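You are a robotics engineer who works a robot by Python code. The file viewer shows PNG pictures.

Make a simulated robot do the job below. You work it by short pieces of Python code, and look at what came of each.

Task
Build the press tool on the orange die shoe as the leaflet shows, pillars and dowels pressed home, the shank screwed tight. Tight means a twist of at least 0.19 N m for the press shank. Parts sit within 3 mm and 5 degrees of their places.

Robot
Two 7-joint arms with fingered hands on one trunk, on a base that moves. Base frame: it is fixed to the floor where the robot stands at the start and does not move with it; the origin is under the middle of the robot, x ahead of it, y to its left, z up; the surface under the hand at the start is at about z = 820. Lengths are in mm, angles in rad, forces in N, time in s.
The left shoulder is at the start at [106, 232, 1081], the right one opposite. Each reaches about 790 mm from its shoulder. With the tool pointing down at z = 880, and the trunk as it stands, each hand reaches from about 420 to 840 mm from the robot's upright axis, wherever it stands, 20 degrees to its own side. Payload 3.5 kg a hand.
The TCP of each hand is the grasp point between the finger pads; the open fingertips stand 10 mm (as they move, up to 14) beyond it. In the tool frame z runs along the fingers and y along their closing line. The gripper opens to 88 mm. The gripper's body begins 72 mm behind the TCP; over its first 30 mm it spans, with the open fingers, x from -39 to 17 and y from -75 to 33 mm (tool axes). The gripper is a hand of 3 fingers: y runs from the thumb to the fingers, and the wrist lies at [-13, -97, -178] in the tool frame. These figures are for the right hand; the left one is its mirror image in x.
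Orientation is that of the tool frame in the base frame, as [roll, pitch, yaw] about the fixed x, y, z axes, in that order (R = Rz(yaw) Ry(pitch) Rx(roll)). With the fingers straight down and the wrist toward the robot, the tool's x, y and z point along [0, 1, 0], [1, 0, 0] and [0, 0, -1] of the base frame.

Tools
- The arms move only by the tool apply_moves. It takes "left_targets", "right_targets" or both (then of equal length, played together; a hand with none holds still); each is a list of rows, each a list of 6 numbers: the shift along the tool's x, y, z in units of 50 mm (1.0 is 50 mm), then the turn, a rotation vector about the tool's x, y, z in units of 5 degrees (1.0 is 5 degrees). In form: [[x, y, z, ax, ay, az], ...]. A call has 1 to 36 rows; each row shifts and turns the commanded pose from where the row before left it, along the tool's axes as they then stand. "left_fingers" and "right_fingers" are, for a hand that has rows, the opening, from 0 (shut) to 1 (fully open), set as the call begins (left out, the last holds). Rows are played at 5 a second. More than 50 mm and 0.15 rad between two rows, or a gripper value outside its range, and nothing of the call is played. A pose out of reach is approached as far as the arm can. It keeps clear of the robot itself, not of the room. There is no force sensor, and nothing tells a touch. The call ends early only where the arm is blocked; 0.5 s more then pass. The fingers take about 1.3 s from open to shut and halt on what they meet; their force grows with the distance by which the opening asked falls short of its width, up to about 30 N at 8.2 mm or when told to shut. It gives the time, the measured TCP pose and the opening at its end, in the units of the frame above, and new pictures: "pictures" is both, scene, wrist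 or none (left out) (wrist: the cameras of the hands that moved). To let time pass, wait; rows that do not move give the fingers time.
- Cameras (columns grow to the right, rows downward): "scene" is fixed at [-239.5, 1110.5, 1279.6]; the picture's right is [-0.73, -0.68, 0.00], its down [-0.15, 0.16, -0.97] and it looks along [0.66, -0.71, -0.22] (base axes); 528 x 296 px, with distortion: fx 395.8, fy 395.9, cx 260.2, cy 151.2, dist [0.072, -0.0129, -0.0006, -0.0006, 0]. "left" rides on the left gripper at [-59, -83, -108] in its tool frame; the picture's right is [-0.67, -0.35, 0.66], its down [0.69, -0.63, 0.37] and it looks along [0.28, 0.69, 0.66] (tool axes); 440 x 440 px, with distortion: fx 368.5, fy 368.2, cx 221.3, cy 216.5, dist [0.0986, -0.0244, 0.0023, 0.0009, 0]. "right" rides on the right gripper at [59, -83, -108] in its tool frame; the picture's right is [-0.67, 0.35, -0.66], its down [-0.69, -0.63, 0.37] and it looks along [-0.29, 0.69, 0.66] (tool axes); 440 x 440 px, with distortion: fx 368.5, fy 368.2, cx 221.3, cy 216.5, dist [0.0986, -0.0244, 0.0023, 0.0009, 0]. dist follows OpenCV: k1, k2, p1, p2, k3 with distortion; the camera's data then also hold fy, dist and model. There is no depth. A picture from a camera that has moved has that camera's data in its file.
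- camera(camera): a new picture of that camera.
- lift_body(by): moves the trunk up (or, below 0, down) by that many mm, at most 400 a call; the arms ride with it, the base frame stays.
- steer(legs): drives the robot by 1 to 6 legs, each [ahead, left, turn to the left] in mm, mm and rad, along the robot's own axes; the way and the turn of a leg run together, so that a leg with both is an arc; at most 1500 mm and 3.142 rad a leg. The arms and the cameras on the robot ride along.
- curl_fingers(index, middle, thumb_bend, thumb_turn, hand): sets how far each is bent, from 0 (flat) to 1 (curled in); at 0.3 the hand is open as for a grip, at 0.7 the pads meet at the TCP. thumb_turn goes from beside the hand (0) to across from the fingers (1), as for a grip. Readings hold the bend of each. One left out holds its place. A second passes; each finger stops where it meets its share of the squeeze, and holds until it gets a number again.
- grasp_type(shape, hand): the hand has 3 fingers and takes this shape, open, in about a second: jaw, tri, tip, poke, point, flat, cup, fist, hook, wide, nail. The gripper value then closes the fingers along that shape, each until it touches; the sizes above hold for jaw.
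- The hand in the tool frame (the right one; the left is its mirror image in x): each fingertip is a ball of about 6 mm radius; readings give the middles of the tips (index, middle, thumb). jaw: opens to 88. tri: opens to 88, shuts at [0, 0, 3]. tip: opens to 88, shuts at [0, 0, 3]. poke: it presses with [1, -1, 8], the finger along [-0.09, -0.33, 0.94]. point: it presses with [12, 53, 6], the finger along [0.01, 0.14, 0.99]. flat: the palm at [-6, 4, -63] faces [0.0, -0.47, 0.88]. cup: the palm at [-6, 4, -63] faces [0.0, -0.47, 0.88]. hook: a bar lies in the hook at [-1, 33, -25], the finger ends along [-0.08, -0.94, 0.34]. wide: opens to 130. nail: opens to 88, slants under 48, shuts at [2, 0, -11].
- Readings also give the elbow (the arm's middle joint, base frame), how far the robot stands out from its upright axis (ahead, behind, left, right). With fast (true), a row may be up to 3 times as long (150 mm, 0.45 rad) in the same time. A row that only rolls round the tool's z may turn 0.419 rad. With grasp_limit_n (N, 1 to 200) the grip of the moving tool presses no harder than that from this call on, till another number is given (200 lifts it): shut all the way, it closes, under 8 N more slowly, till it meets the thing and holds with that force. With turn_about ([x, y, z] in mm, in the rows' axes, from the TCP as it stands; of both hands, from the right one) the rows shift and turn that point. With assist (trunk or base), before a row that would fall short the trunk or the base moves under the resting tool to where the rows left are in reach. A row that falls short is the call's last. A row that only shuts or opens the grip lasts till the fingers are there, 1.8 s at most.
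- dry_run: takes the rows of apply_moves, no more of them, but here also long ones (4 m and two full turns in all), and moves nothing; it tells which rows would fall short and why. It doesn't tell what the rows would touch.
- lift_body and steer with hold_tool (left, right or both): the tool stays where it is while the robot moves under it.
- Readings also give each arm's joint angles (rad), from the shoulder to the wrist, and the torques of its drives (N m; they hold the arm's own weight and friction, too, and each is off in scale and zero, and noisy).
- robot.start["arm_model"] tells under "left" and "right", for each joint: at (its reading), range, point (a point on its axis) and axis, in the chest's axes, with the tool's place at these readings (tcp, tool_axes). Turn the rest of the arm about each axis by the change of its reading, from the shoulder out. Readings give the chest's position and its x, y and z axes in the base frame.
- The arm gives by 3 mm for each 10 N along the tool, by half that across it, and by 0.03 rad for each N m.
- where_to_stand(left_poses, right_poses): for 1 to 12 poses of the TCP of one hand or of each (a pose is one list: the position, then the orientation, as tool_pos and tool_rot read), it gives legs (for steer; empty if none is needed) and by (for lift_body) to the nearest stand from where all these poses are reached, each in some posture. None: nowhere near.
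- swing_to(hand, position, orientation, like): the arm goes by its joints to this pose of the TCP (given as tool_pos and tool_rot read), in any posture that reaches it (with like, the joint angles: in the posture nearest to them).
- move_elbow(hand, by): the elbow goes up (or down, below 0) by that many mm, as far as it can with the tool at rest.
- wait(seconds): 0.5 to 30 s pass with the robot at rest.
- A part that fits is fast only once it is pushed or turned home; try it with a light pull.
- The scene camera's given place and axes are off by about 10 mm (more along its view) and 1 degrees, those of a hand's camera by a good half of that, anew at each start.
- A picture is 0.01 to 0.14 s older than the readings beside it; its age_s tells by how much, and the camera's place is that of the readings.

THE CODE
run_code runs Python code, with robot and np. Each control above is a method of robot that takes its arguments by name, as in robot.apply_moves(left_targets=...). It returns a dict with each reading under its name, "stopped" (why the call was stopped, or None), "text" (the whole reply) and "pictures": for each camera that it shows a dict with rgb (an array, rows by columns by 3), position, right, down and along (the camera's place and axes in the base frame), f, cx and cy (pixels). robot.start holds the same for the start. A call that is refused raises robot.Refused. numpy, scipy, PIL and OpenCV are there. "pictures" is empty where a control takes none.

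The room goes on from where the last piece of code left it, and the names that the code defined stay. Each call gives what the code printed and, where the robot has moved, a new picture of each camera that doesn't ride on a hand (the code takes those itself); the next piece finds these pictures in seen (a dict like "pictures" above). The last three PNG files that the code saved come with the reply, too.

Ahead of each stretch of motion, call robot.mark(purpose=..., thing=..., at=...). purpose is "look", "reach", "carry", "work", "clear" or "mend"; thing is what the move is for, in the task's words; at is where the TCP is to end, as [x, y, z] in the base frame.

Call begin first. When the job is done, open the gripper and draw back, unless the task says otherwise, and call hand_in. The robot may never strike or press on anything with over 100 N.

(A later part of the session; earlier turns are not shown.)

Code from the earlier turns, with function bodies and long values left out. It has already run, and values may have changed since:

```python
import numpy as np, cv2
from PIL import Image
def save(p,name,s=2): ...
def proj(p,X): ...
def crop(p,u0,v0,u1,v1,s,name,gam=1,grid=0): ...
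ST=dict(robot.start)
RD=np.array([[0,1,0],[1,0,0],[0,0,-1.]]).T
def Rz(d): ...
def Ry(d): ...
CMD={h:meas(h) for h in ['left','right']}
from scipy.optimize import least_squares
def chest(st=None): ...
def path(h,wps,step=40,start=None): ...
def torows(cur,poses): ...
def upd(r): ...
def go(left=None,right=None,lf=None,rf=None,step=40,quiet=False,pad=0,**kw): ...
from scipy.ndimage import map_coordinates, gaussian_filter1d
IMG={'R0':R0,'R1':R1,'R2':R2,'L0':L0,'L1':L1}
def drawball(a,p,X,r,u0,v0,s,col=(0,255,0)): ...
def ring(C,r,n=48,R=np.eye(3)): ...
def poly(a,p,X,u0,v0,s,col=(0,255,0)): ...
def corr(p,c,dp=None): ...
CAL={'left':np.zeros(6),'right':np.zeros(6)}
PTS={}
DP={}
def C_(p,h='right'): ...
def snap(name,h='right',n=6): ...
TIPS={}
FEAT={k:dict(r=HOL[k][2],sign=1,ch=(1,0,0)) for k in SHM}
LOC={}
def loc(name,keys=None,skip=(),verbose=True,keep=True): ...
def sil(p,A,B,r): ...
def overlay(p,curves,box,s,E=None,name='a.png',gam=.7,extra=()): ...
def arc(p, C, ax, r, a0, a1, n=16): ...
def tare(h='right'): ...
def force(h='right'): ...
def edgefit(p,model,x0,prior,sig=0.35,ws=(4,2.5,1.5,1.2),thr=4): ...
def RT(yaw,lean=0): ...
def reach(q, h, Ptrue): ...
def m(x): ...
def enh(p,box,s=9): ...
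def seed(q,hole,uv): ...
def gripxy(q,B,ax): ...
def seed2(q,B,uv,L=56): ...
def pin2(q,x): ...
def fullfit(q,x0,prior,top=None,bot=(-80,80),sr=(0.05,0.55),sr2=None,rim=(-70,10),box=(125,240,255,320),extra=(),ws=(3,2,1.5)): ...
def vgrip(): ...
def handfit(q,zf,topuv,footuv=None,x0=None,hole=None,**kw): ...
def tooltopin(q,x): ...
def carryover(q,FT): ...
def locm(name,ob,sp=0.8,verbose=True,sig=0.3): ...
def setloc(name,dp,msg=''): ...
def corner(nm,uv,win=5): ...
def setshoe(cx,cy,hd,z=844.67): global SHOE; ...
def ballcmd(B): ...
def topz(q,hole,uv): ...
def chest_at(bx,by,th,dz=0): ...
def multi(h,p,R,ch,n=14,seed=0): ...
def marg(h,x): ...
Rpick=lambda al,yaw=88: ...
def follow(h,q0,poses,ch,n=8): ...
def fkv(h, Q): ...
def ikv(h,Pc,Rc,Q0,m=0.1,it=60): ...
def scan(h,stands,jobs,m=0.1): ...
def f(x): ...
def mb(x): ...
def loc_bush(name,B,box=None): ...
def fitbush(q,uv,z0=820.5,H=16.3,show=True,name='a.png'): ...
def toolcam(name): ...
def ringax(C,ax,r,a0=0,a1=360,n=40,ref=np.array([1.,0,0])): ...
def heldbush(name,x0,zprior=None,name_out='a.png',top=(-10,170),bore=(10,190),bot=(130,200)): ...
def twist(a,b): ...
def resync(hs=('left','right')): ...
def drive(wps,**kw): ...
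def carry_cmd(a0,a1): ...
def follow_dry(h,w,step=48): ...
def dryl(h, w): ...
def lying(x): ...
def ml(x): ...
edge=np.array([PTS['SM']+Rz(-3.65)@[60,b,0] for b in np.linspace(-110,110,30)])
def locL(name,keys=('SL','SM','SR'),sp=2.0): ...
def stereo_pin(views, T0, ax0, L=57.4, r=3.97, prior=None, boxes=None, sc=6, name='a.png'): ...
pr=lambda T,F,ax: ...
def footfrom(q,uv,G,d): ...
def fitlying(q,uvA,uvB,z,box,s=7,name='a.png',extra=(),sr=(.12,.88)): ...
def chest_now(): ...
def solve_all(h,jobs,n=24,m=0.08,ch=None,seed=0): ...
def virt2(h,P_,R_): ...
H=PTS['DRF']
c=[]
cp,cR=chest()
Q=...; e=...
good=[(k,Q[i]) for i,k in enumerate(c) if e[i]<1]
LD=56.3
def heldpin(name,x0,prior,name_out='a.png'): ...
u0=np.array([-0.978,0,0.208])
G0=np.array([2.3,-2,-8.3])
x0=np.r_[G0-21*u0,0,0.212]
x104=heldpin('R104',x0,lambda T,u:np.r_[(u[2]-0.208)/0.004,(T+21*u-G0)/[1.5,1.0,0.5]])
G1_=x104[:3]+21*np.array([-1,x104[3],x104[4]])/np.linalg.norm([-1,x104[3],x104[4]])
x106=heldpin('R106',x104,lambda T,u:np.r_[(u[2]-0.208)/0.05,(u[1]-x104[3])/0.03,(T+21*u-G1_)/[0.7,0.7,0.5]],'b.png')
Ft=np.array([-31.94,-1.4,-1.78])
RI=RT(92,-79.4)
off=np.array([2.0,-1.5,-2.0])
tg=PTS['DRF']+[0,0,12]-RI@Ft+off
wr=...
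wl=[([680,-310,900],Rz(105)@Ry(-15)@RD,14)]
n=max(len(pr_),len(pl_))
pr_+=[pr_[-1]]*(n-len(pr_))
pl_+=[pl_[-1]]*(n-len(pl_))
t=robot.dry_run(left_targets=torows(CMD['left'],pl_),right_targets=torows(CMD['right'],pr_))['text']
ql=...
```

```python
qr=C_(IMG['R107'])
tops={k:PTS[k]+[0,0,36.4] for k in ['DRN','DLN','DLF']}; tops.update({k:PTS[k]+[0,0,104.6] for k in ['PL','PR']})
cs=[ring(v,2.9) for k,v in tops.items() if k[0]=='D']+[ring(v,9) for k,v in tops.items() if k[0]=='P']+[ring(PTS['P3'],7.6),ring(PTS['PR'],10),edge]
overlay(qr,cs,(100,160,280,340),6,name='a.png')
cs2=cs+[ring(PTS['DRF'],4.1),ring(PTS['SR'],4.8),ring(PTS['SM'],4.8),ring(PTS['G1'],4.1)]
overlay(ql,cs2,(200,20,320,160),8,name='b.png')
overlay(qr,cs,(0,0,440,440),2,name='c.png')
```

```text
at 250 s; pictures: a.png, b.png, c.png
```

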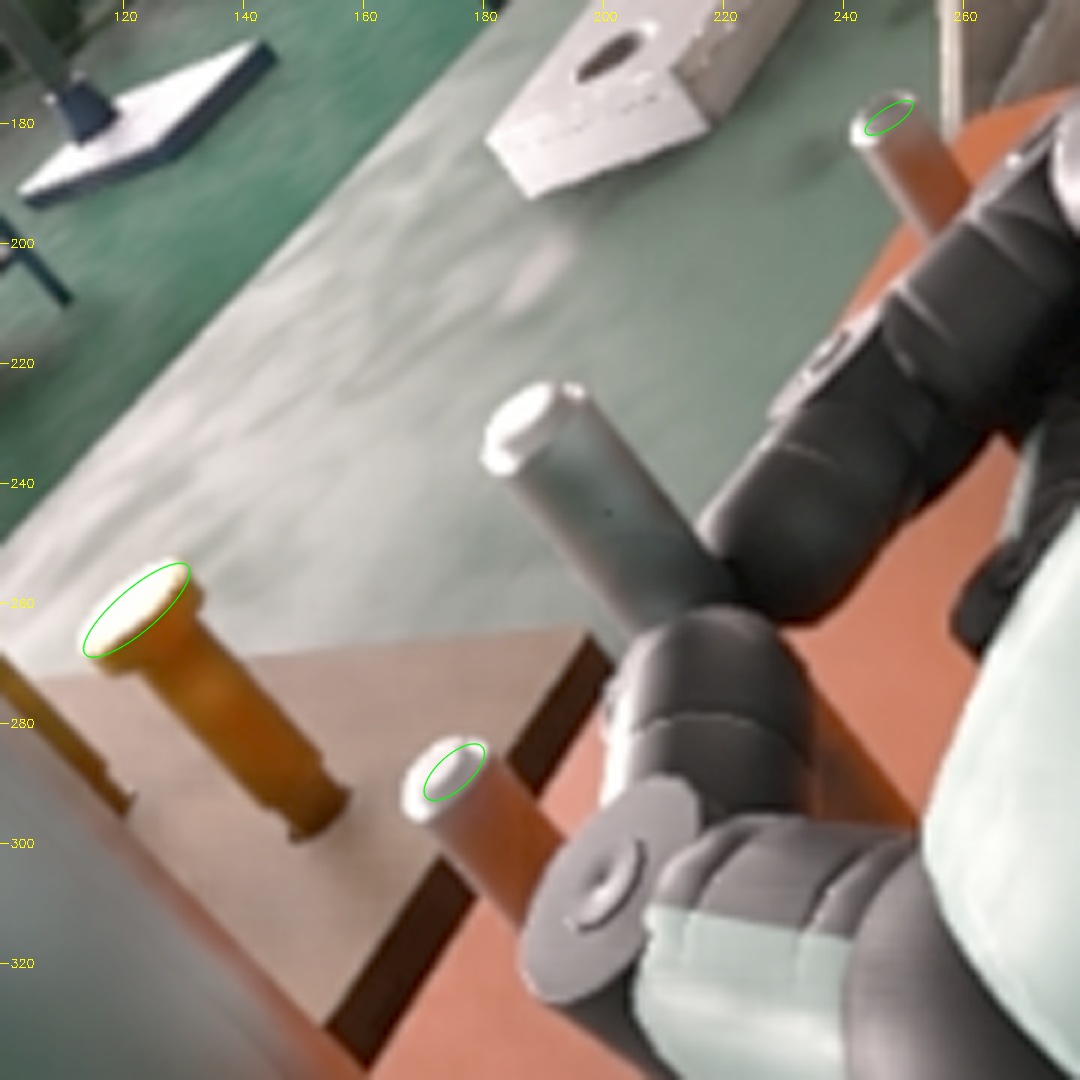

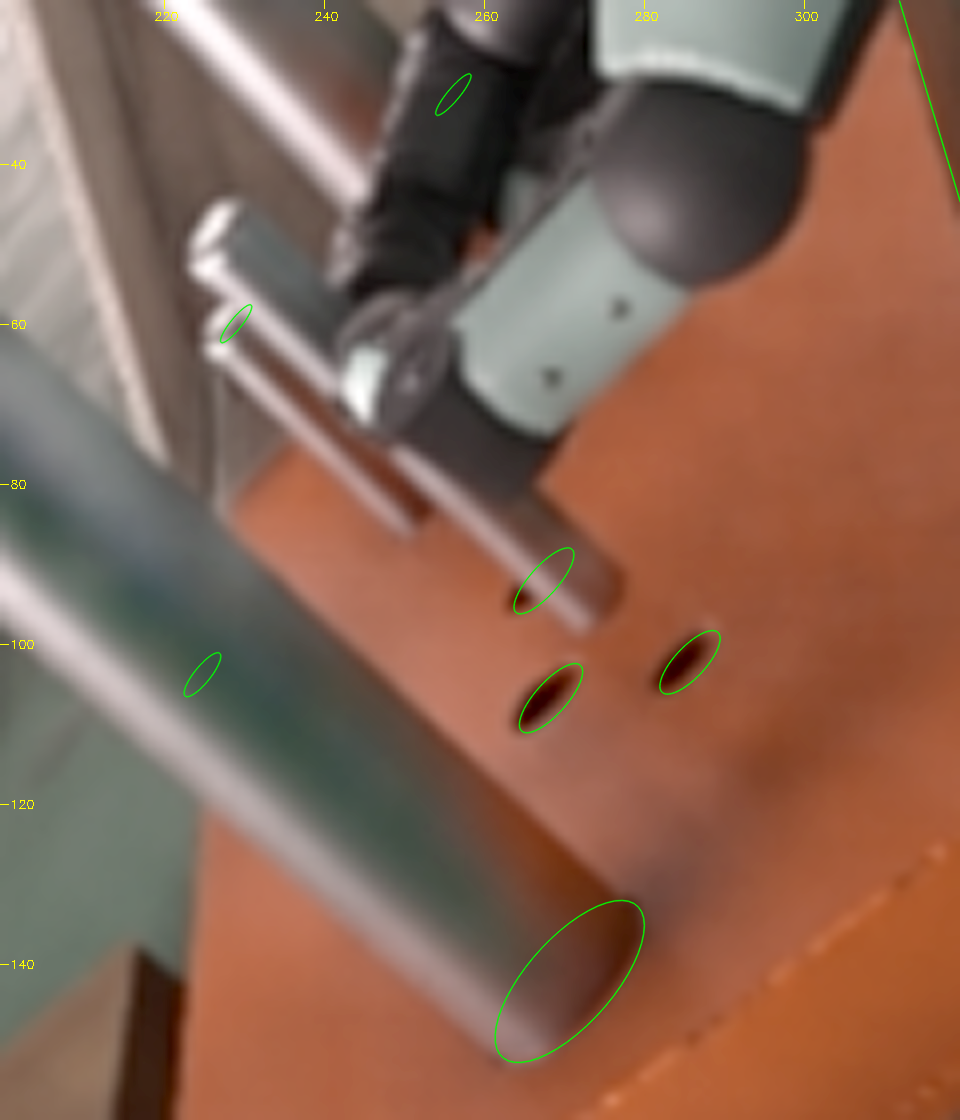

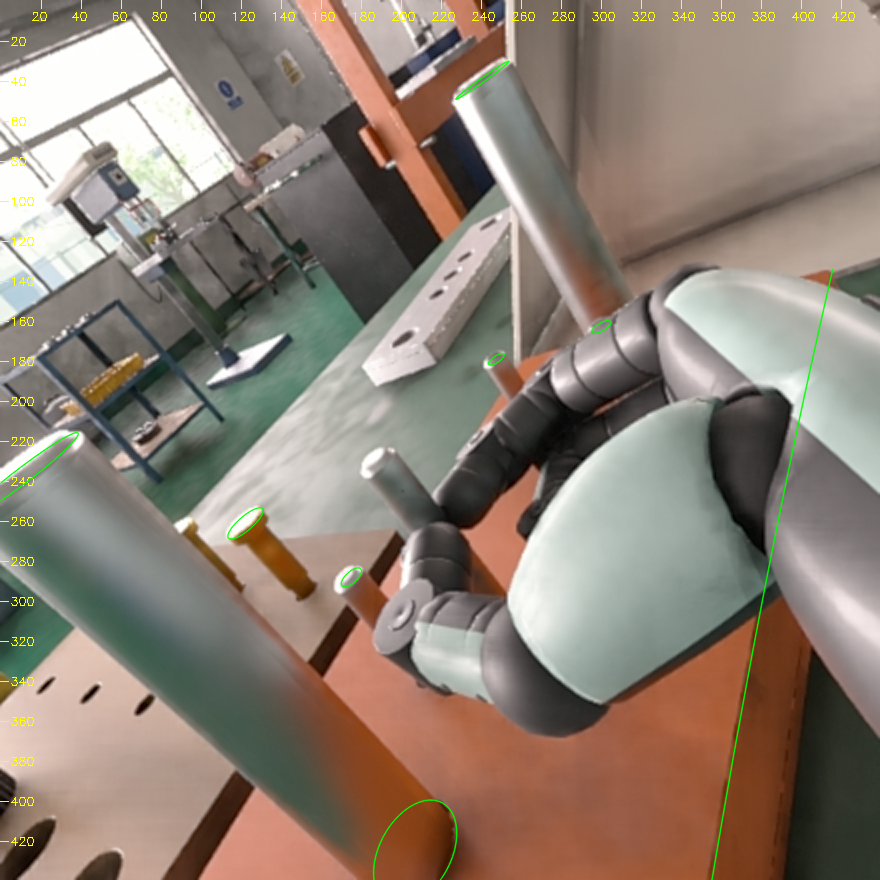

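```python
FEAT['DRF']={'r':4.1,'sign':1,'ch':(1,0,0)}
def blob(p,uv,rad=5,ch=(1,0,0)):
    u0,v0=int(round(uv[0])),int(round(uv[1])); a=p['rgb'][v0-rad:v0+rad+1,u0-rad:u0+rad+1].astype(float)@np.array(ch,float)
    bg=np.median(np.r_[a[0],a[-1],a[:,0],a[:,-1]]); w=np.clip(bg*0.85-a,0,None); yy,xx=np.mgrid[-rad:rad+1,-rad:rad+1]; return np.array([u0+(w*xx).sum()/w.sum(),v0+(w*yy).sum()/w.sum()])
def toptemplate(p,T,r=2.9,rb=4,ch=1.1,x0=(0,0)):
    up=np.array([0,0,1.]); e1=p['right']; e2=p['down']
    def m(x):
        C=T+x[0]*e1+x[1]*e2; return [arc(p,C,up,r,100,260,12)]+[C+o-np.linspace(2,10,6)[:,None]*up for o in sil(p,C-up*20,C,rb)]
    x,sd,E,e=edgefit(p,m,x0,lambda x:x/3,thr=3,ws=(2.5,1.5,1.2)); return proj(p,T+x[0]*e1+x[1]*e2)[0]
obr=[(tops['DRN'],toptemplate(qr,tops['DRN'])),(tops['DLN'],toptemplate(qr,tops['DLN'])),(tops['PL'],toptemplate(qr,tops['PL'],9,10)),('P3',(122,260.8))]; print([np.round(o[1],1) for o in obr])
q=locm('R107',obr,sp=1.0)
obl=[('DRF',blob(ql,(285.3,102.3))),('SR',blob(ql,(268,106.7)))]; print(obl)
ql=locm('L18',obl,sp=1.2,sig=0.2)
def stereo2(q,ql,T0,u0,name='a.png',lowonly=False):
    def geo(x):
        u=np.array([x[3],x[4],-1.]); u/=np.linalg.norm(u); return x[:3],u
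    def mr(x):
        T,u=geo(x); F=T+u*LD; ss=sil(q,T,F,3.97); up,lo=(ss if proj(q,T+ss[0])[0,0]>proj(q,T+ss[1])[0,0] else ss[::-1])
        return [T+up+np.linspace(2.5,13,8)[:,None]*u,T+up+np.linspace(25,37,8)[:,None]*u,T+lo+np.linspace(2.5,14,8)[:,None]*u,arc(q,T,-u,2.9,100,260,10)]
    def ml(x):
        T,u=geo(x); F=T+u*LD; ss=sil(ql,T,F,3.97); up,lo=(ss if proj(ql,T+ss[0])[0,0]>proj(ql,T+ss[1])[0,0] else ss[::-1])
        dmax=min(LD-2,T[2]-845.5)
        return [T+up+np.linspace(3,12,6)[:,None]*u,T+lo+np.linspace(8,17,6)[:,None]*u,T+lo+np.linspace(31,dmax,12)[:,None]*u,T+up+np.linspace(min(46,dmax-3),dmax,5)[:,None]*u,arc(ql,T,-u,2.9,110,250,6)]
    x=np.r_[T0,u0[0]/-u0[2],u0[1]/-u0[2]]
    for w in (3,2,1.3,1.0):
        data=[(p,m)+findedges(p,m(x),w) for p,m in((q,mr),(ql,ml))]
        f=lambda y:np.r_[np.concatenate([((proj(p,np.vstack(m(y)))-E)*N).sum(1)[ok]/0.3 for p,m,E,N,ok in data]),(y[:3]-T0)/2]
        s_=least_squares(f,x,loss='soft_l1',f_scale=1.5,x_scale=[1,1,1,.02,.02]); x=s_.x
    T,u=geo(x); F=T+u*LD; ims=[]
    for (p,m,E,N,ok),hw in zip(data,(60,42)):
        c=proj(p,T+u*(20 if p is q else 32))[0].astype(int); a=overlay(p,m(x),(c[0]-hw,max(c[1]-hw,0),c[0]+hw,max(c[1]-hw,0)+2*hw),8,E[ok],name=None,extra=[ring(PTS['DRF'],4),ring(F,3)]); ims.append(cv2.resize(a,(680,680)))
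    Image.fromarray(np.hstack(ims)).save(name); print('T',T,'F-hole',F-PTS['DRF'],'tilt',np.degrees(x[3:]),'rms',np.sqrt(np.mean(s_.fun**2)).round(2),'tool T',q['R'].T@(T-q['P']),q['R'].T@u); return T,F,u
def findedges(p,curves,w,thr=3):
    im=p['rgb'].astype(float); cur=[proj(p,c) for c in curves]; U=np.vstack(cur); Tn=np.vstack([np.gradient(c,axis=0) for c in cur]); Tn/=np.linalg.norm(Tn,axis=1)[:,None]+1e-9; N=Tn[:,::-1]*[1,-1]
    ss=np.arange(-w-1,w+1.01,0.125); I=0
    for o in(-0.7,0,0.7):
        Q=U[:,None]+N[:,None]*ss[None,:,None]+o*Tn[:,None]; I=I+np.stack([map_coordinates(im[...,c],[Q[...,1],Q[...,0]],order=3,mode='nearest') for c in range(3)],2)/3
    g=np.linalg.norm(np.gradient(gaussian_filter1d(I,2.4,axis=1,mode='nearest'),axis=1),axis=2)*8; j=(g*np.exp(-0.5*(ss/(w*1.2))**2))[:,8:-8].argmax(1)+8
    ok=(g[np.arange(len(U)),j]>thr)&(j>8)&(j<len(ss)-9)&(U>1).all(1)&(U<438).all(1); return U+N*ss[j][:,None],N,ok
ut=np.array([-1,x106[3],x106[4]]); ut/=np.linalg.norm(ut)
T,F,u=stereo2(q,ql,q['P']+q['R']@x106[:3],q['R']@ut)
```

```text
[array([175.5, 290.5]), array([246.2, 178.3]), array([239.6,  38.8]), array([122. , 260.8])]
R107 rms 0.72 dp [-0.42  1.29  0.38] [-0.29 -0.01 -0.  ] P [685.89 -94.05 887.54] P-cmd [-3.54  2.84  1.8 ]
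[('DRF', array([284.55, 102.49])), ('SR', array([267.4 , 107.06]))]
L18 rms 0.06 dp [ 0.69 -0.12 -0.41] [-0.01 -0.01 -0.02] P [ 678.73 -312.82  901.16] P-cmd [-1.27 -2.82  1.16]
T [691.92 -94.86 912.56] F-hole [-1.48  0.6  11.62] tilt [ 1.73 -1.08] rms 0.98 tool T [ 23.49  -0.86 -10.5 ] [-0.99 -0.03  0.15]
at 250 s; pictures: a.png
```

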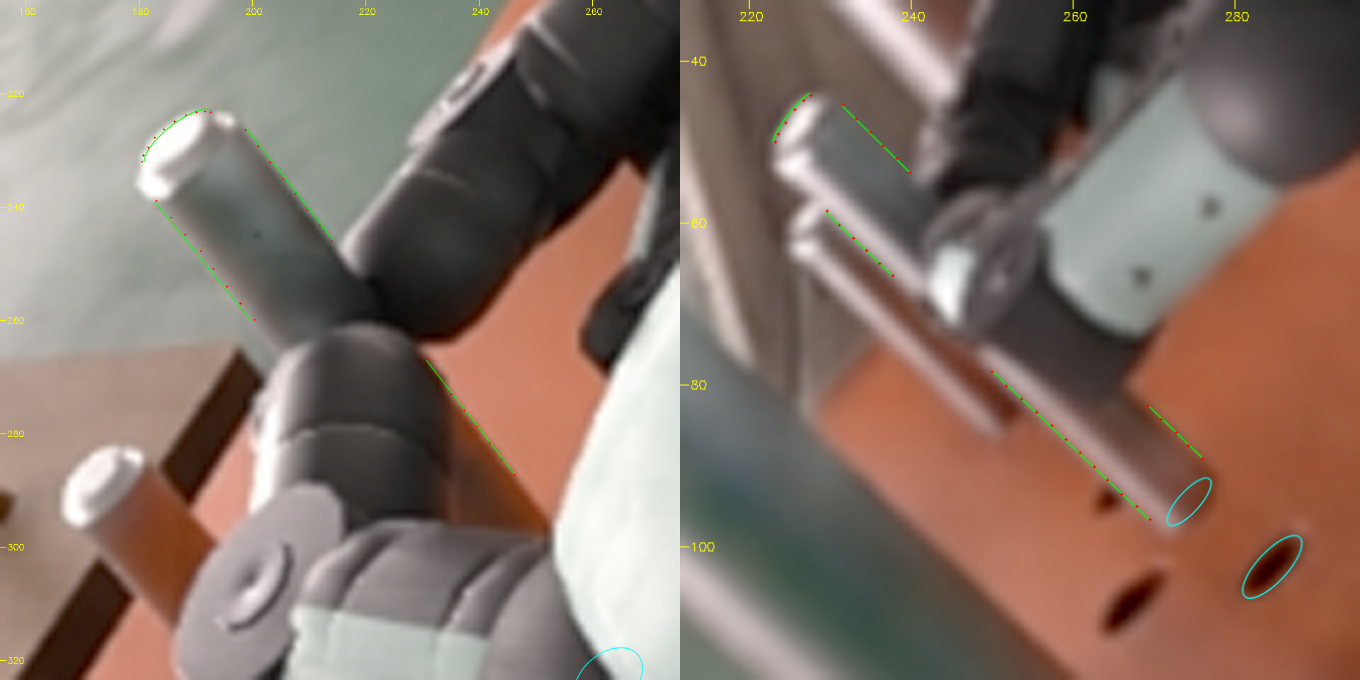

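```python
obr[0]=(tops['DRN'],(173.6,287.7)); q=locm('R107',obr,sp=1.0)
T,F,u=stereo2(q,ql,q['P']+q['R']@x106[:3],q['R']@ut)
up=np.array([0,0,1.]); cs=[ring(tops['DRN'],2.9),ring(tops['DRN']-1.1*up,4)]+[np.array([tops['DRN']+o,PTS['DRN']+o]) for o in sil(q,PTS['DRN'],tops['DRN'],4)]
overlay(q,cs,(155,270,205,320),12,name='b.png')
```

```text
R107 rms 0.30 dp [ 0.47  0.31 -0.68] [-0.03  0.04  0.04] P [686.63 -94.77 886.97] P-cmd [-2.8   2.11  1.23]
T [694.37 -97.29 912.93] F-hole [ 1.39 -2.02 12.02] tilt [ 2.16 -1.27] rms 1.22 tool T [ 24.15  -2.51 -12.28] [-0.99 -0.03  0.15]
at 250 s; pictures: a.png, b.png
```

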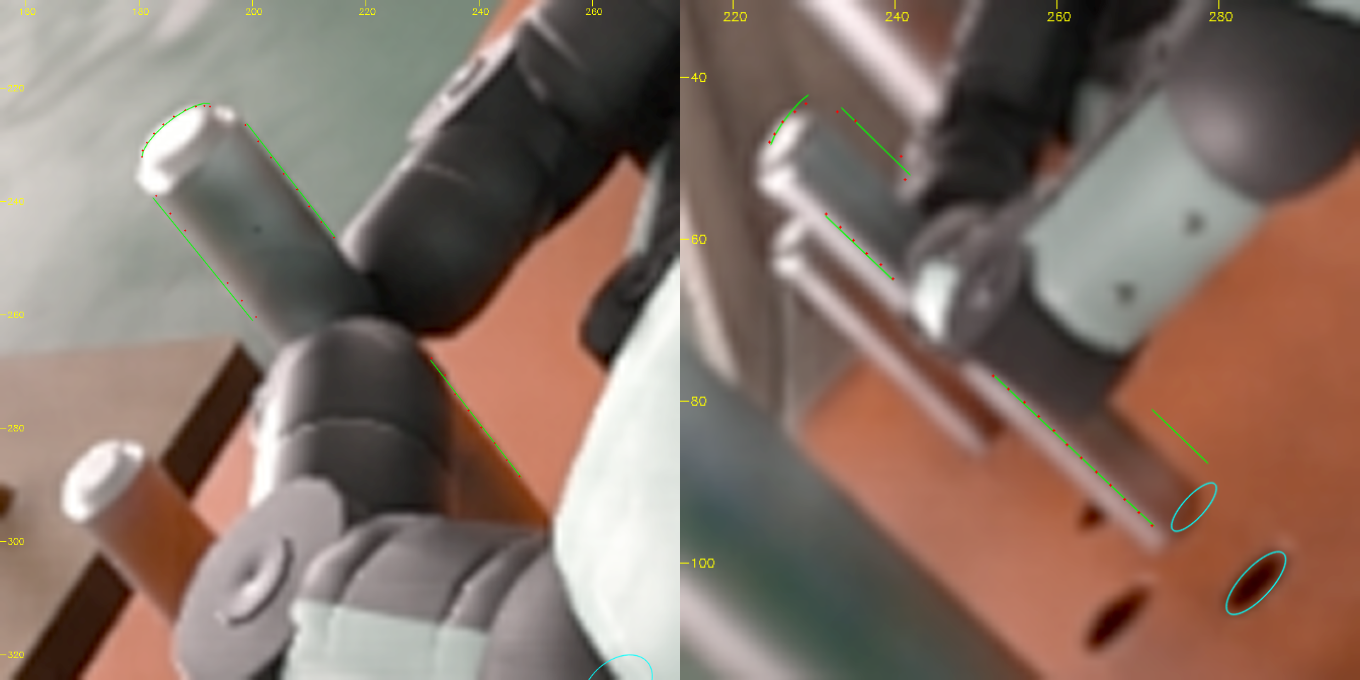

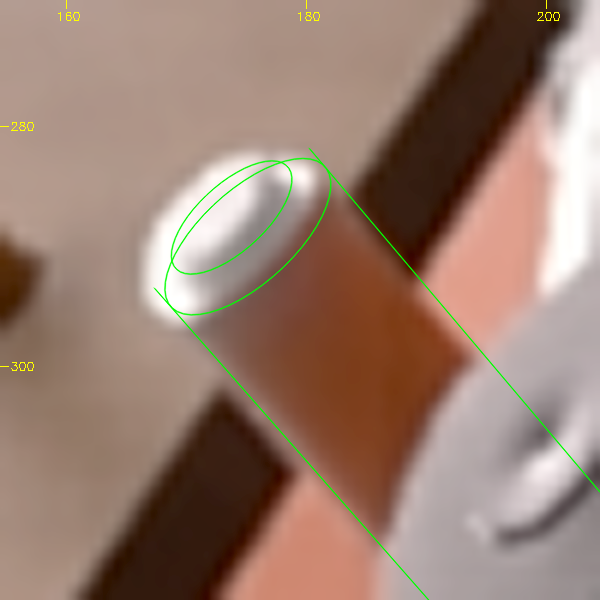

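```python
T,F,u=stereo2(q,ql,np.array([692.0,-95.8,912.6]),np.array([0.03,-0.02,-1]))
```

```text
T [692.15 -95.27 911.86] F-hole [-1.54  0.81 10.91] tilt [ 1.43 -0.44] rms 0.91 tool T [23.47 -0.43 -9.97] [-0.99 -0.02  0.16]
at 250 s; pictures: a.png
```

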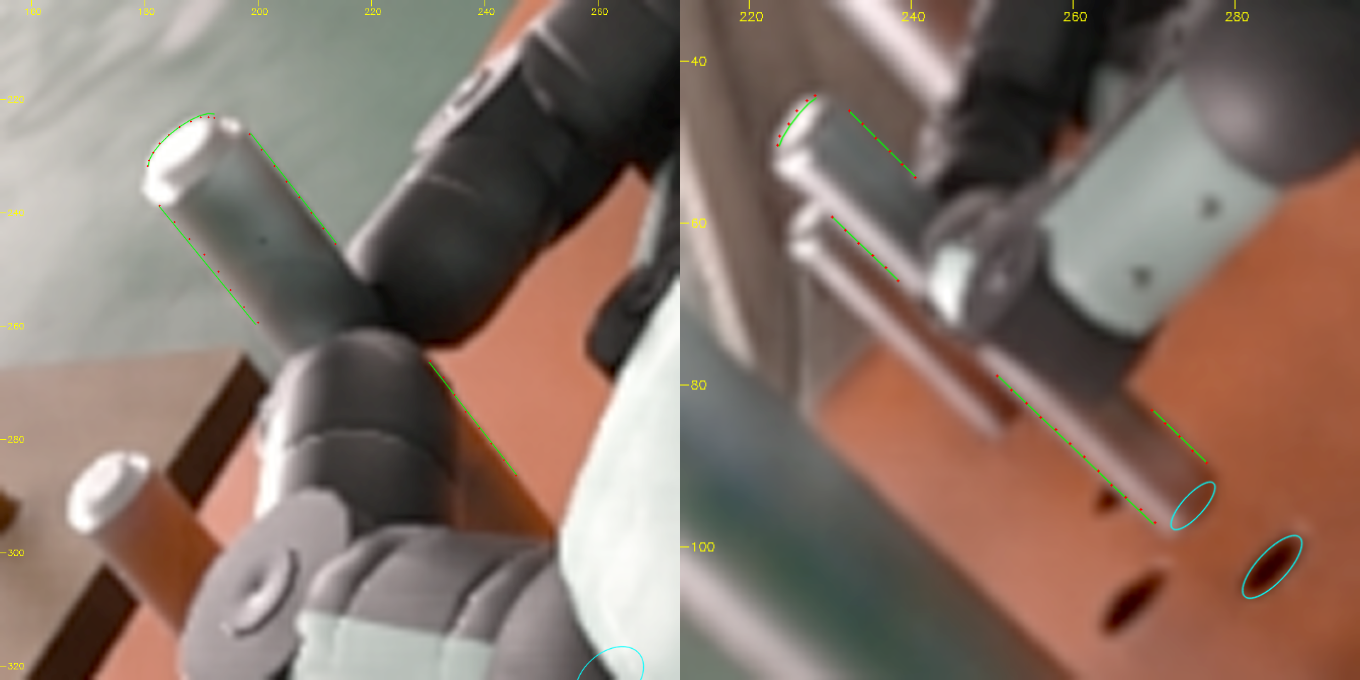

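```python
go(right=[(CMD['right'][0]+[1.2,-0.4,-8.7],None,4)],pad=1)
def relocR(name):
    qr=snap(name); p0=corr(IMG[name],CAL['right'],DP['R107']*0)
    # follow reference points from R107 by template matching
    ob=[]
    for X,uv in obr:
        X=PTS[X] if isinstance(X,str) else X; pred=proj(p0,X)[0]; ob.append((X,match(IMG['R107'],np.array(uv,float),IMG[name],pred)))
    return locm(name,ob,sp=1.0)
def match(pa,ua,pb,ub,rad=8,sr=5):
    ga=pa['rgb'].astype(np.float32); gb=pb['rgb'].astype(np.float32); S=4
    A=cv2.resize(cv2.getRectSubPix(ga,(2*rad+1,2*rad+1),tuple(map(float,ua))),None,fx=S,fy=S,interpolation=cv2.INTER_CUBIC)
    B=cv2.resize(cv2.getRectSubPix(gb,(2*(rad+sr)+1,2*(rad+sr)+1),tuple(map(float,ub))),None,fx=S,fy=S,interpolation=cv2.INTER_CUBIC)
    r=cv2.matchTemplate(B,A,cv2.TM_CCOEFF_NORMED); _,mv,_,ml=cv2.minMaxLoc(r); return ub+np.array(ml)/S-sr
q=relocR('R108'); ql=snap('L19','left'); ql=locm('L19',[('DRF',blob(ql,(285.3,102.3))),('SR',blob(ql,(268,106.7)))],sp=1.2,sig=0.2); ql=setloc('L19',DP['L18']+np.r_[LOC['L18']['position']-DP['L18'][:3]-C_(IMG['L19'],'left')['position'],0,0,0])
for k in ('right','down','along'): ql[k]=LOC['L18'][k]
T,F,u=stereo2(q,ql,T+[1.2,-0.4,-8.7],u); print(blob(ql,(268,106.7)))
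```

```text
right t 251.4 pos [687.3 -95.7 877.8] err [-3.33  1.59  0.76] deg [ 0.63 -0.01 -0.34] w 2.3 q [ 2.15  0.07 -2.34  1.4  -2.79  1.85  0.28]
["right joints allow a turn about the tool's z of: [4.887, 0.0]"]
R108 tool [688.06 -95.49 876.85] err [-2.57  1.8  -0.18] [ 0.62 -0.   -0.27] tips [[3.5, 5.9, -9.7], [-7.4, -2.8, -44.6], [2.4, -9.4, -11.3]]
R108 rms 0.27 dp [-0.57  0.13  1.65] [0.06 0.04 0.11] P [687.26 -95.49 878.67] P-cmd [-3.37  1.8   1.63]
L19 tool [ 677.81 -312.6   901.5 ] err [-2.19 -2.6   1.5 ] [-0.18  0.08  0.17] tips [[-5.1, 10.8, 4.1], [9.2, 10.4, 4.0], [-0.6, -13.8, 2.8]]
L19 rms 0.55 dp [ 0.85 -1.24 -0.87] [ 0.01  0.03 -0.02] P [ 678.64 -313.8   900.69] P-cmd [-1.36 -3.8   0.69]
L19  dp [ 0.89 -0.22 -0.31] [-0.01 -0.01 -0.02] P [ 678.74 -312.81  901.17] P-cmd [-1.26 -2.81  1.17]
T [693.09 -96.4  903.74] F-hole [-0.19 -0.5   2.8 ] tilt [ 1.85 -0.63] rms 0.88 tool T [ 23.59  -0.8  -10.31] [-0.99 -0.02  0.15]
[267.72 106.61]
at 251 s; pictures: scene, a.png
```

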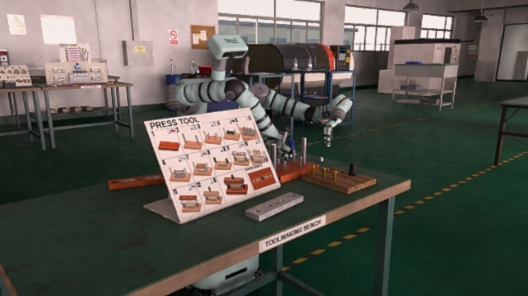

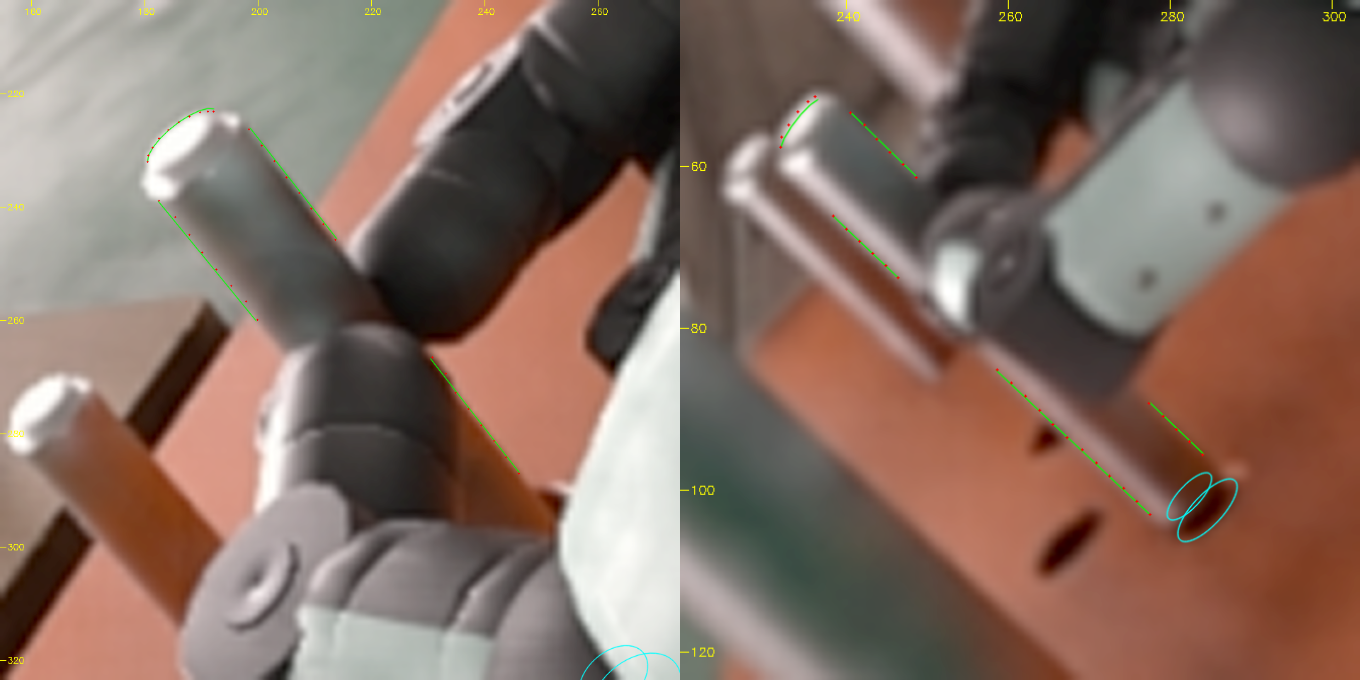

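```python
robot.mark(purpose='carry',thing='dowel (far right)',at=[688,-96,865])
tare()
go(right=[(CMD['right'][0]+[0.1,0.5,-2],None,3),(CMD['right'][0]+[0.3,0.5,-7.5],None,3)],pad=1); force()
q=relocR('R109'); ql=snap('L20','left'); ql['position']=LOC['L18']['position']
for k in ('right','down','along'): ql[k]=LOC['L18'][k]
T,F,u=stereo2(q,ql,T+[0.3,0.5,-7.5],u)
```

```text
right t 252.7 pos [689.3 -96.4 871.5] err [-1.63  0.39  1.96] deg [ 0.63 -0.01 -0.34] w 0.7 q [ 2.14  0.07 -2.35  1.39 -2.8   1.86  0.29]
["right joints allow a turn about the tool's z of: [4.887, 0.0]"]
force on thing ~ [ 0.9 -0.2  0.5] dtau [ 0.84 -0.18  0.1   0.11  0.07  0.03 -0.06]
R109 tool [689.65 -96.71 871.87] err [-1.28  0.08  2.33] [ 0.63 -0.   -0.19] tips [[2.6, 4.0, -10.3], [-7.4, -2.8, -44.6], [2.7, -8.0, -12.4]]
R109 rms 1.00 dp [-0.05  0.21  0.96] [ 0.4  -0.25  0.2 ] P [689.61 -96.33 873.  ] P-cmd [-1.31  0.45  3.46]
L20 tool [ 677.98 -312.6   901.73] err [-2.02 -2.6   1.73] [-0.18  0.1   0.17] tips [[-5.1, 10.8, 4.1], [9.2, 10.4, 4.0], [-0.6, -13.8, 2.8]]
T [693.76 -95.08 895.86] F-hole [-0.57  2.18 -5.1 ] tilt [0.78 0.75] rms 1.25 tool T [21.64  1.51 -8.42] [-0.98 -0.01  0.17]
at 253 s; pictures: scene, a.png
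```

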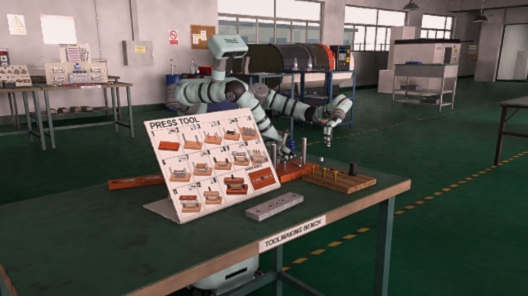

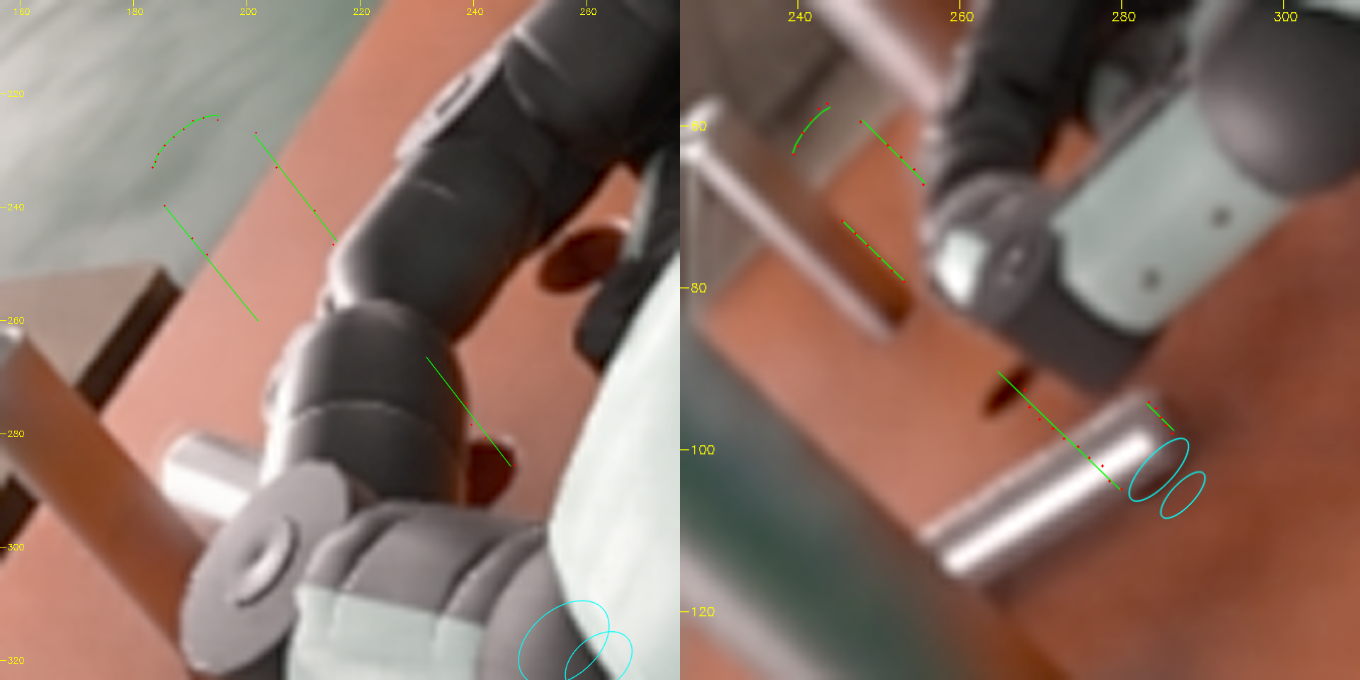

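```python
robot.mark(purpose='mend',thing='dowel (lying on the shoe)',at=[700,-70,935])
w=[([715,-90,895],RT(92,-74),20),([745,-70,930],RT(110,-35),30),([705,-62,940],RT(165,0),30)]
print(follow_dry('right',w))
go(right=w,pad=0,grasp_limit_n=200)
upd(robot.grasp_type(shape='tip',hand='right'))
snap('R110'); q=loc('R110',keys=['SL','SM','SR']); save(q,'a.png',2)
ql=snap('L21','left'); crop(ql,200,20,320,160,7,'b.png',gam=.7,grid=10)
```

```text
(17, 'every row is in reach\nright fingertips at the last pose, as now bent (base frame): [[699.0, -63.0, 952.0], [708.0, -55.0, 986.0], [710.0, -65.0, 953.0]]')
right t 256.7 pos [703.  -60.6 941.2] err [-2.   1.4  1.2] deg [0.29 0.19 0.03] w 0.0 q [ 2.37  0.64 -2.13  1.48 -1.84  1.01 -1.94]
["right joints allow a turn about the tool's z of: [1.047, -0.698]"]
R110 tool [702.28 -60.89 941.  ] err [-2.72  1.11  1.  ] [0.28 0.28 0.  ] tips [[0.2, 45.6, 2.4], [-7.7, -3.2, -40.3], [-1.0, -47.0, 2.0]]
R110 loc ['SL', 'SM', 'SR'] rms 0.1 dp [0.34 0.45 0.28] [ 0.05 -0.02 -0.04] P [702.72 -60.27 941.34] P-cmd [-2.28  1.73  1.34] [ 0.33  0.26 -0.04]
L21 tool [ 677.82 -312.87  900.54] err [-2.18 -2.87  0.54] [-0.04  0.08  0.22] tips [[-5.1, 10.8, 4.1], [9.2, 10.4, 4.0], [-0.6, -13.8, 2.8]]
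at 258 s; pictures: scene, a.png, b.png
```

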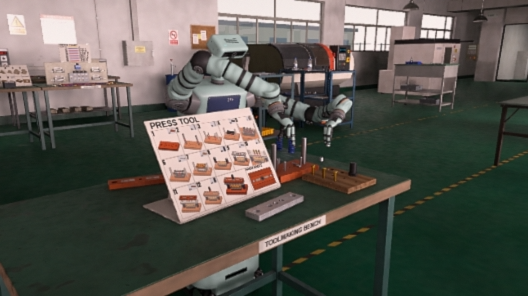

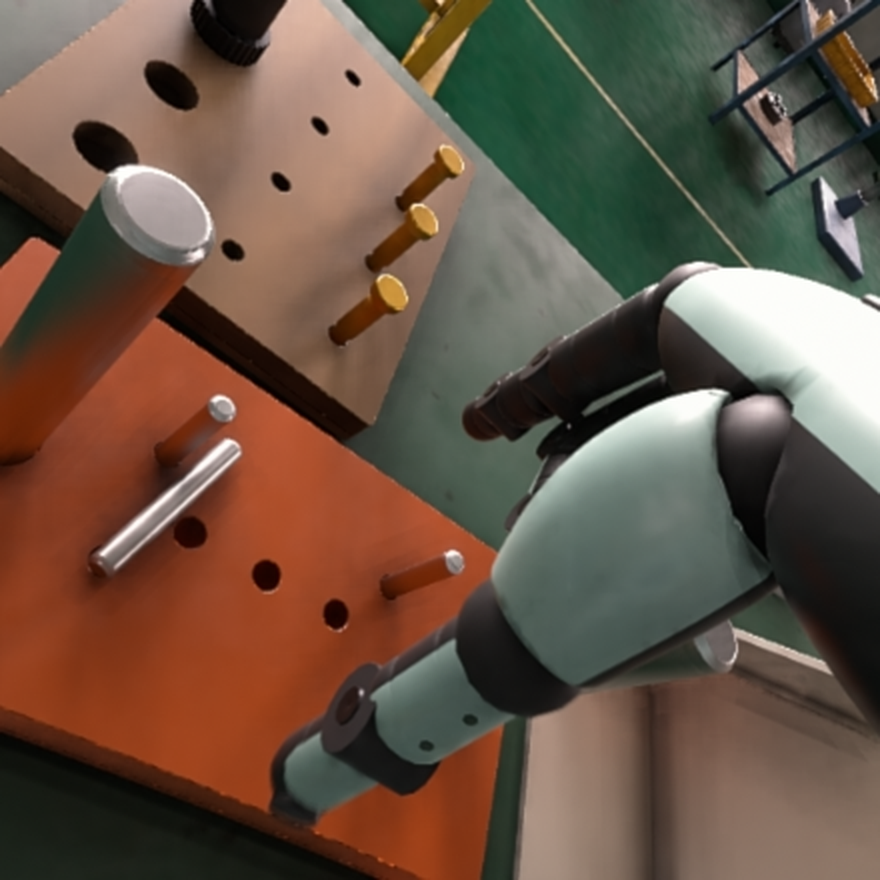

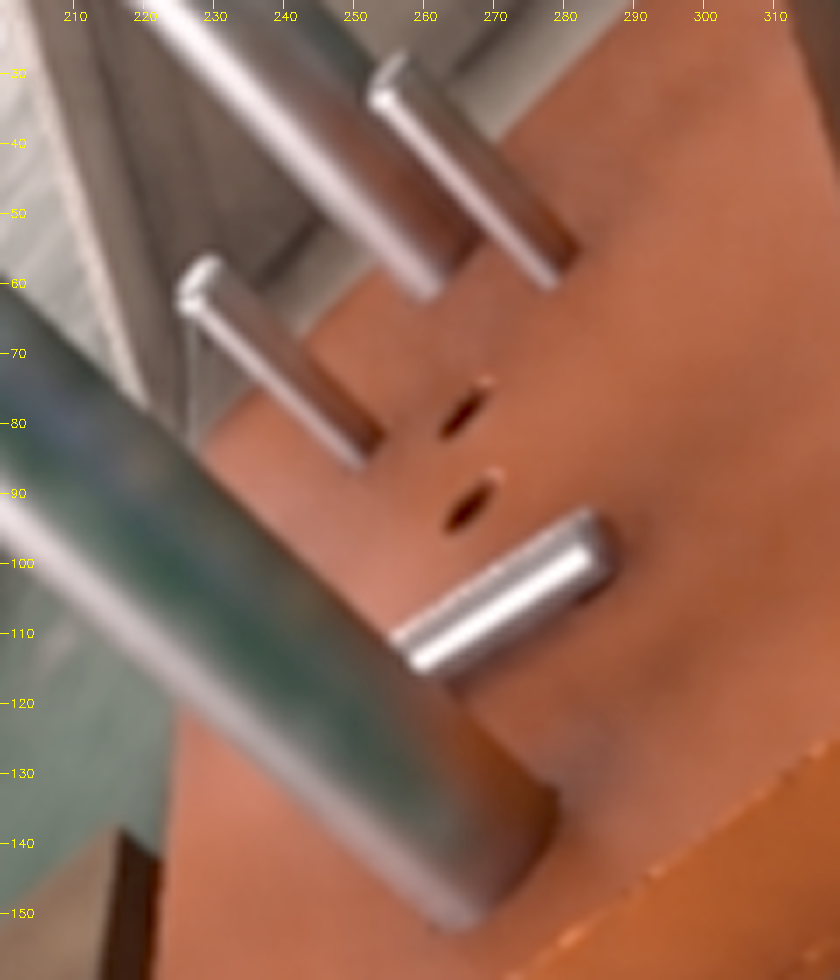

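```python
A,B,ax=fitlying(q,(51,280.5),(116,224),848.67,(35,200,135,300),s=8,extra=[ring(PTS['DRF'],4),ring(PTS['DRN'],4)])
print('DRN offset',np.cross(ax,PTS['DRN']-A)[2],(PTS['DRN']-A)@ax)
for y in (-100,-60,-20):
  for yaw,ln in ((86,-75),(95,-75),(105,-75),(80,-72)):
    print(y,yaw,ln,dryl('right',[([730,-60,880],RT(176,0)),([780,y,900],RT(120,-10)),([790,y,880],RT(yaw,-50)),([775,y,857],RT(yaw,ln)),([752,y,850],RT(yaw,ln))]).split('\n')[0][:150])
```

```text
[697.69 -98.16 848.67] [645.54 -78.1  848.67] 55.9 159.0 [0.09 0.09 0.12 0.11] 0.18
DRN offset 10.754922723587896 39.27436166119166
-100 86 -75 every row is in reach
-100 95 -75 every row is in reach
-100 105 -75 right hand would fall short: row 4, 5 (row 4: the arm would meet the robot's body; short by 8.0 mm and 0.122 rad; another posture of the arm reaches t
-100 80 -72 every row is in reach
-60 86 -75 every row is in reach
-60 95 -75 every row is in reach
-60 105 -75 right hand would fall short: row 4, 5 (row 4: the arm would meet the robot's body; short by 8.0 mm and 0.122 rad; another posture of the arm reaches t
-60 80 -72 every row is in reach
-20 86 -75 every row is in reach
-20 95 -75 every row is in reach
-20 105 -75 right hand would fall short: row 4, 5 (row 4: joint 3, 5 at its end (1 is at the shoulder); short by 10.0 mm and 0.157 rad; another posture of the arm
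-20 80 -72 every row is in reach
at 258 s; pictures: scene, a.png
```

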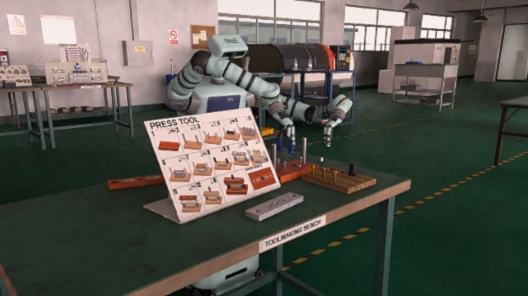

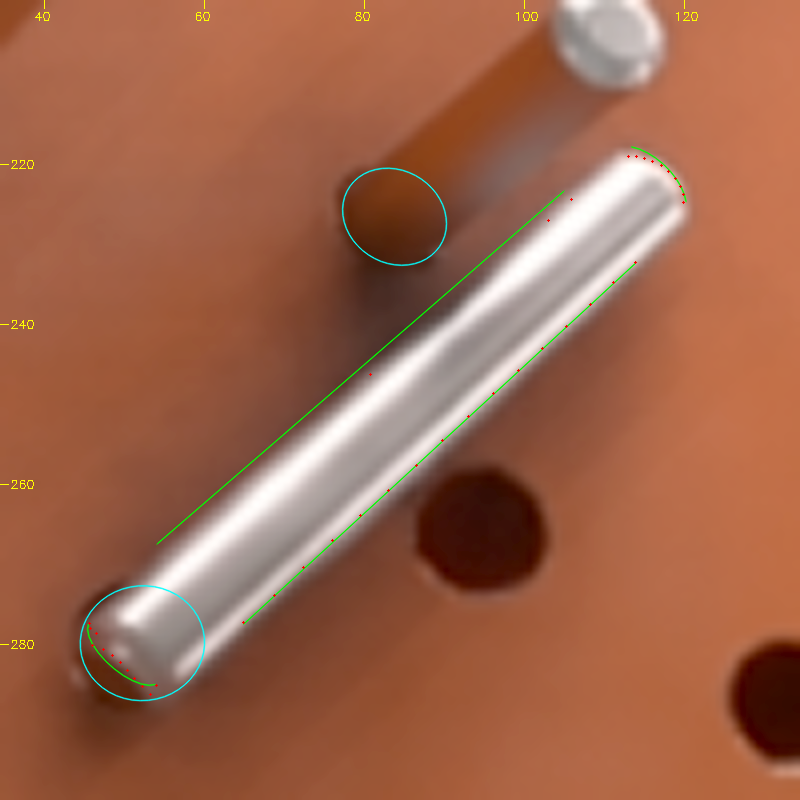

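```python
M=(A+B)/2; R_=RT(159.0,0)
robot.mark(purpose='mend',thing='dowel (lying on the shoe)',at=[M[0],M[1],853.7])
tg=reach(q,'right',np.r_[M[:2],857.0]-R_@[-0.3,0,0]); print(tg)
go(right=[(tg+[4,6,50],R_,25),(tg+[0,0,25],R_,16),(tg,R_,10)],rf=0.82,pad=1)
snap('R111'); q=loc('R111',keys=['SL','SM','SR','DRF'])
print('A,B in tool',q['R'].T@(A-q['P']),q['R'].T@(B-q['P']))
a=crop(q,110,170,300,400,4,None,gam=.6,grid=20)
for t in TIPS['R111'][[0,2]]: drawball(a,q,q['P']+q['R']@t,6,110,170,4)
for o in sil(q,A,B,4): poly(a,q,np.array([A+o,B+o]),110,170,4,(0,255,255))
poly(a,q,ring(PTS['DRN'],4),110,170,4,(0,255,255)); poly(a,q,ring(PTS['DRF'],4),110,170,4,(0,255,255))
Image.fromarray(a).save('a.png')
```

```text
[673.79 -90.14 855.66]
right t 260.1 pos [672.3 -87.9 857. ] err [-1.49  2.24  1.34] deg [ 0.4   0.25 -0.21] w 73.0 q [ 2.19  0.41 -2.15  1.22 -1.89  1.02 -1.81]
["right joints allow a turn about the tool's z of: [0.873, -0.873]"]
R111 tool [672.15 -88.35 857.26] err [-1.64  1.79  1.59] [ 0.48  0.14 -0.26] tips [[0.2, 45.6, 2.4], [-7.7, -3.2, -40.3], [-0.5, -45.8, 2.2]]
R111 loc ['DRF'] rms 0.01 dp [-0.79  0.4   0.49] [0.04 0.05 0.02] P [671.23 -87.89 857.86] P-cmd [-2.55  2.25  2.2 ] [ 0.52  0.2  -0.24]
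A,B in tool [  0.05 -28.44   9.01] [ 0.25 27.44  9.37]
at 260 s; pictures: scene, a.png
```

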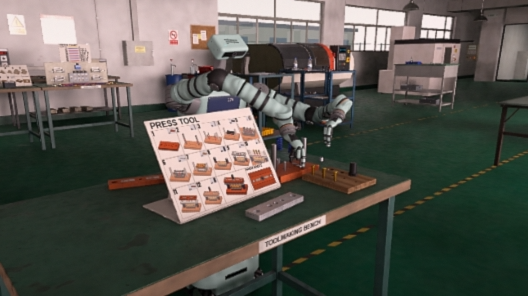

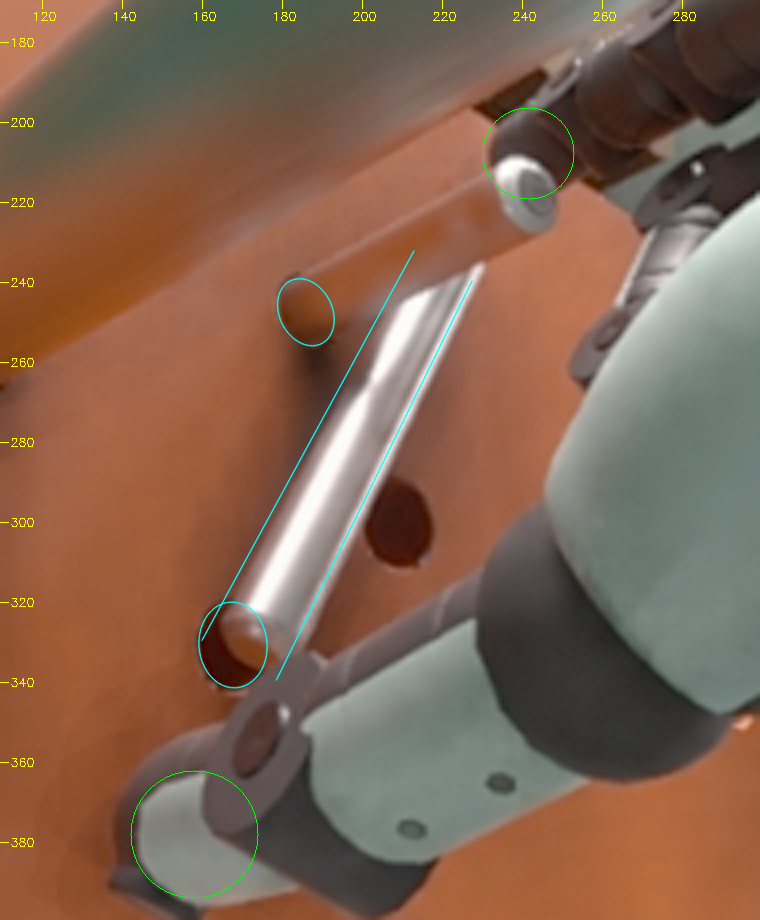

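```python
R_=CMD['right'][1]; tare()
go(right=[(CMD['right'][0]+[0,0,-4.0]+R_@[-0.4,0,0],None,4)],pad=0,quiet=True); force()
go(right=[(CMD['right'][0],None)],rf=0.5,grasp_limit_n=5,pad=2); force()
q=snap('R112',n=3); a=crop(q,110,170,300,400,3,None,gam=.6,grid=20)
if 50<ST['right_gripper_width']<58:
    p0=CMD['right'][0].copy(); off=p0*[1,1,0]-LOC['R111']['P']*[1,1,0]
    C=PTS['SM']+Rz(-3.65)@[60+18-28,6,0]; Rn=RT(176.35,0); print(C)
    tg=np.r_[C[:2]+off[:2],p0[2]]
    go(right=[(p0+R_@[-3,0,-7],None,7),(p0+[22,22,12],RT(168,0),14),(tg+[0,0,9],Rn,16),(tg+[0,0,0.5],Rn,6)],pad=0); force()
    snap('R113'); q=loc('R113',keys=['SL','SM','SR','DRF']); b=crop(q,110,170,300,400,3,None,gam=.6,grid=20); a=np.hstack([a,b])
Image.fromarray(a).save('a.png')
```

```text
["right joints allow a turn about the tool's z of: [0.873, -0.873]"]
force on thing ~ [-0.9  0.4 -3.2] dtau [-1.96 -0.52 -0.56  0.08  0.14  0.07 -0.15]
right t 262.0 pos [671.5 -88.1 854.6] err [-2.43  1.66  2.94] deg [ 0.3   0.29 -0.21] w 52.7 q [ 2.18  0.41 -2.15  1.22 -1.89  1.01 -1.8 ]
["right joints allow a turn about the tool's z of: [0.873, -0.873]"]
force on thing ~ [-0.1 -0.2 -4.9] dtau [-2.19 -1.57 -0.99  1.56  0.17  0.09 -0.05]
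R112 tool [671.58 -87.84 854.59] err [-2.35  1.92  2.93] [ 0.46  0.22 -0.1 ] tips [[0.1, 31.6, 2.8], [-7.0, -3.2, -42.0], [0.0, -35.0, 1.9]]
[729.28 -47.6  844.67]
right t 264.5 pos [729.9 -48.1 855.7] err [-2.08  1.37  3.54] deg [ 0.47  0.12 -0.26] w 43.0 q [ 2.25  0.69 -2.19  1.66 -2.12  0.79 -1.72]
["right joints allow a turn about the tool's z of: [1.92, -0.524]"]
force on thing ~ [-1.4 -2.2 -4.4] dtau [-2.11 -2.12  0.42  0.59  0.05 -0.05 -0.08]
R113 tool [729.14 -48.11 855.86] err [-2.83  1.36  3.7 ] [ 0.36  0.19 -0.09] tips [[0.0, 28.0, 2.6], [-7.3, -2.6, -39.8], [0.6, -28.1, 2.6]]
R113 loc [] rms None dp [0. 0. 0.] [0. 0. 0.] P [729.14 -48.11 855.86] P-cmd [-2.83  1.36  3.7 ] [ 0.36  0.19 -0.09]
at 265 s; pictures: scene, a.png
```

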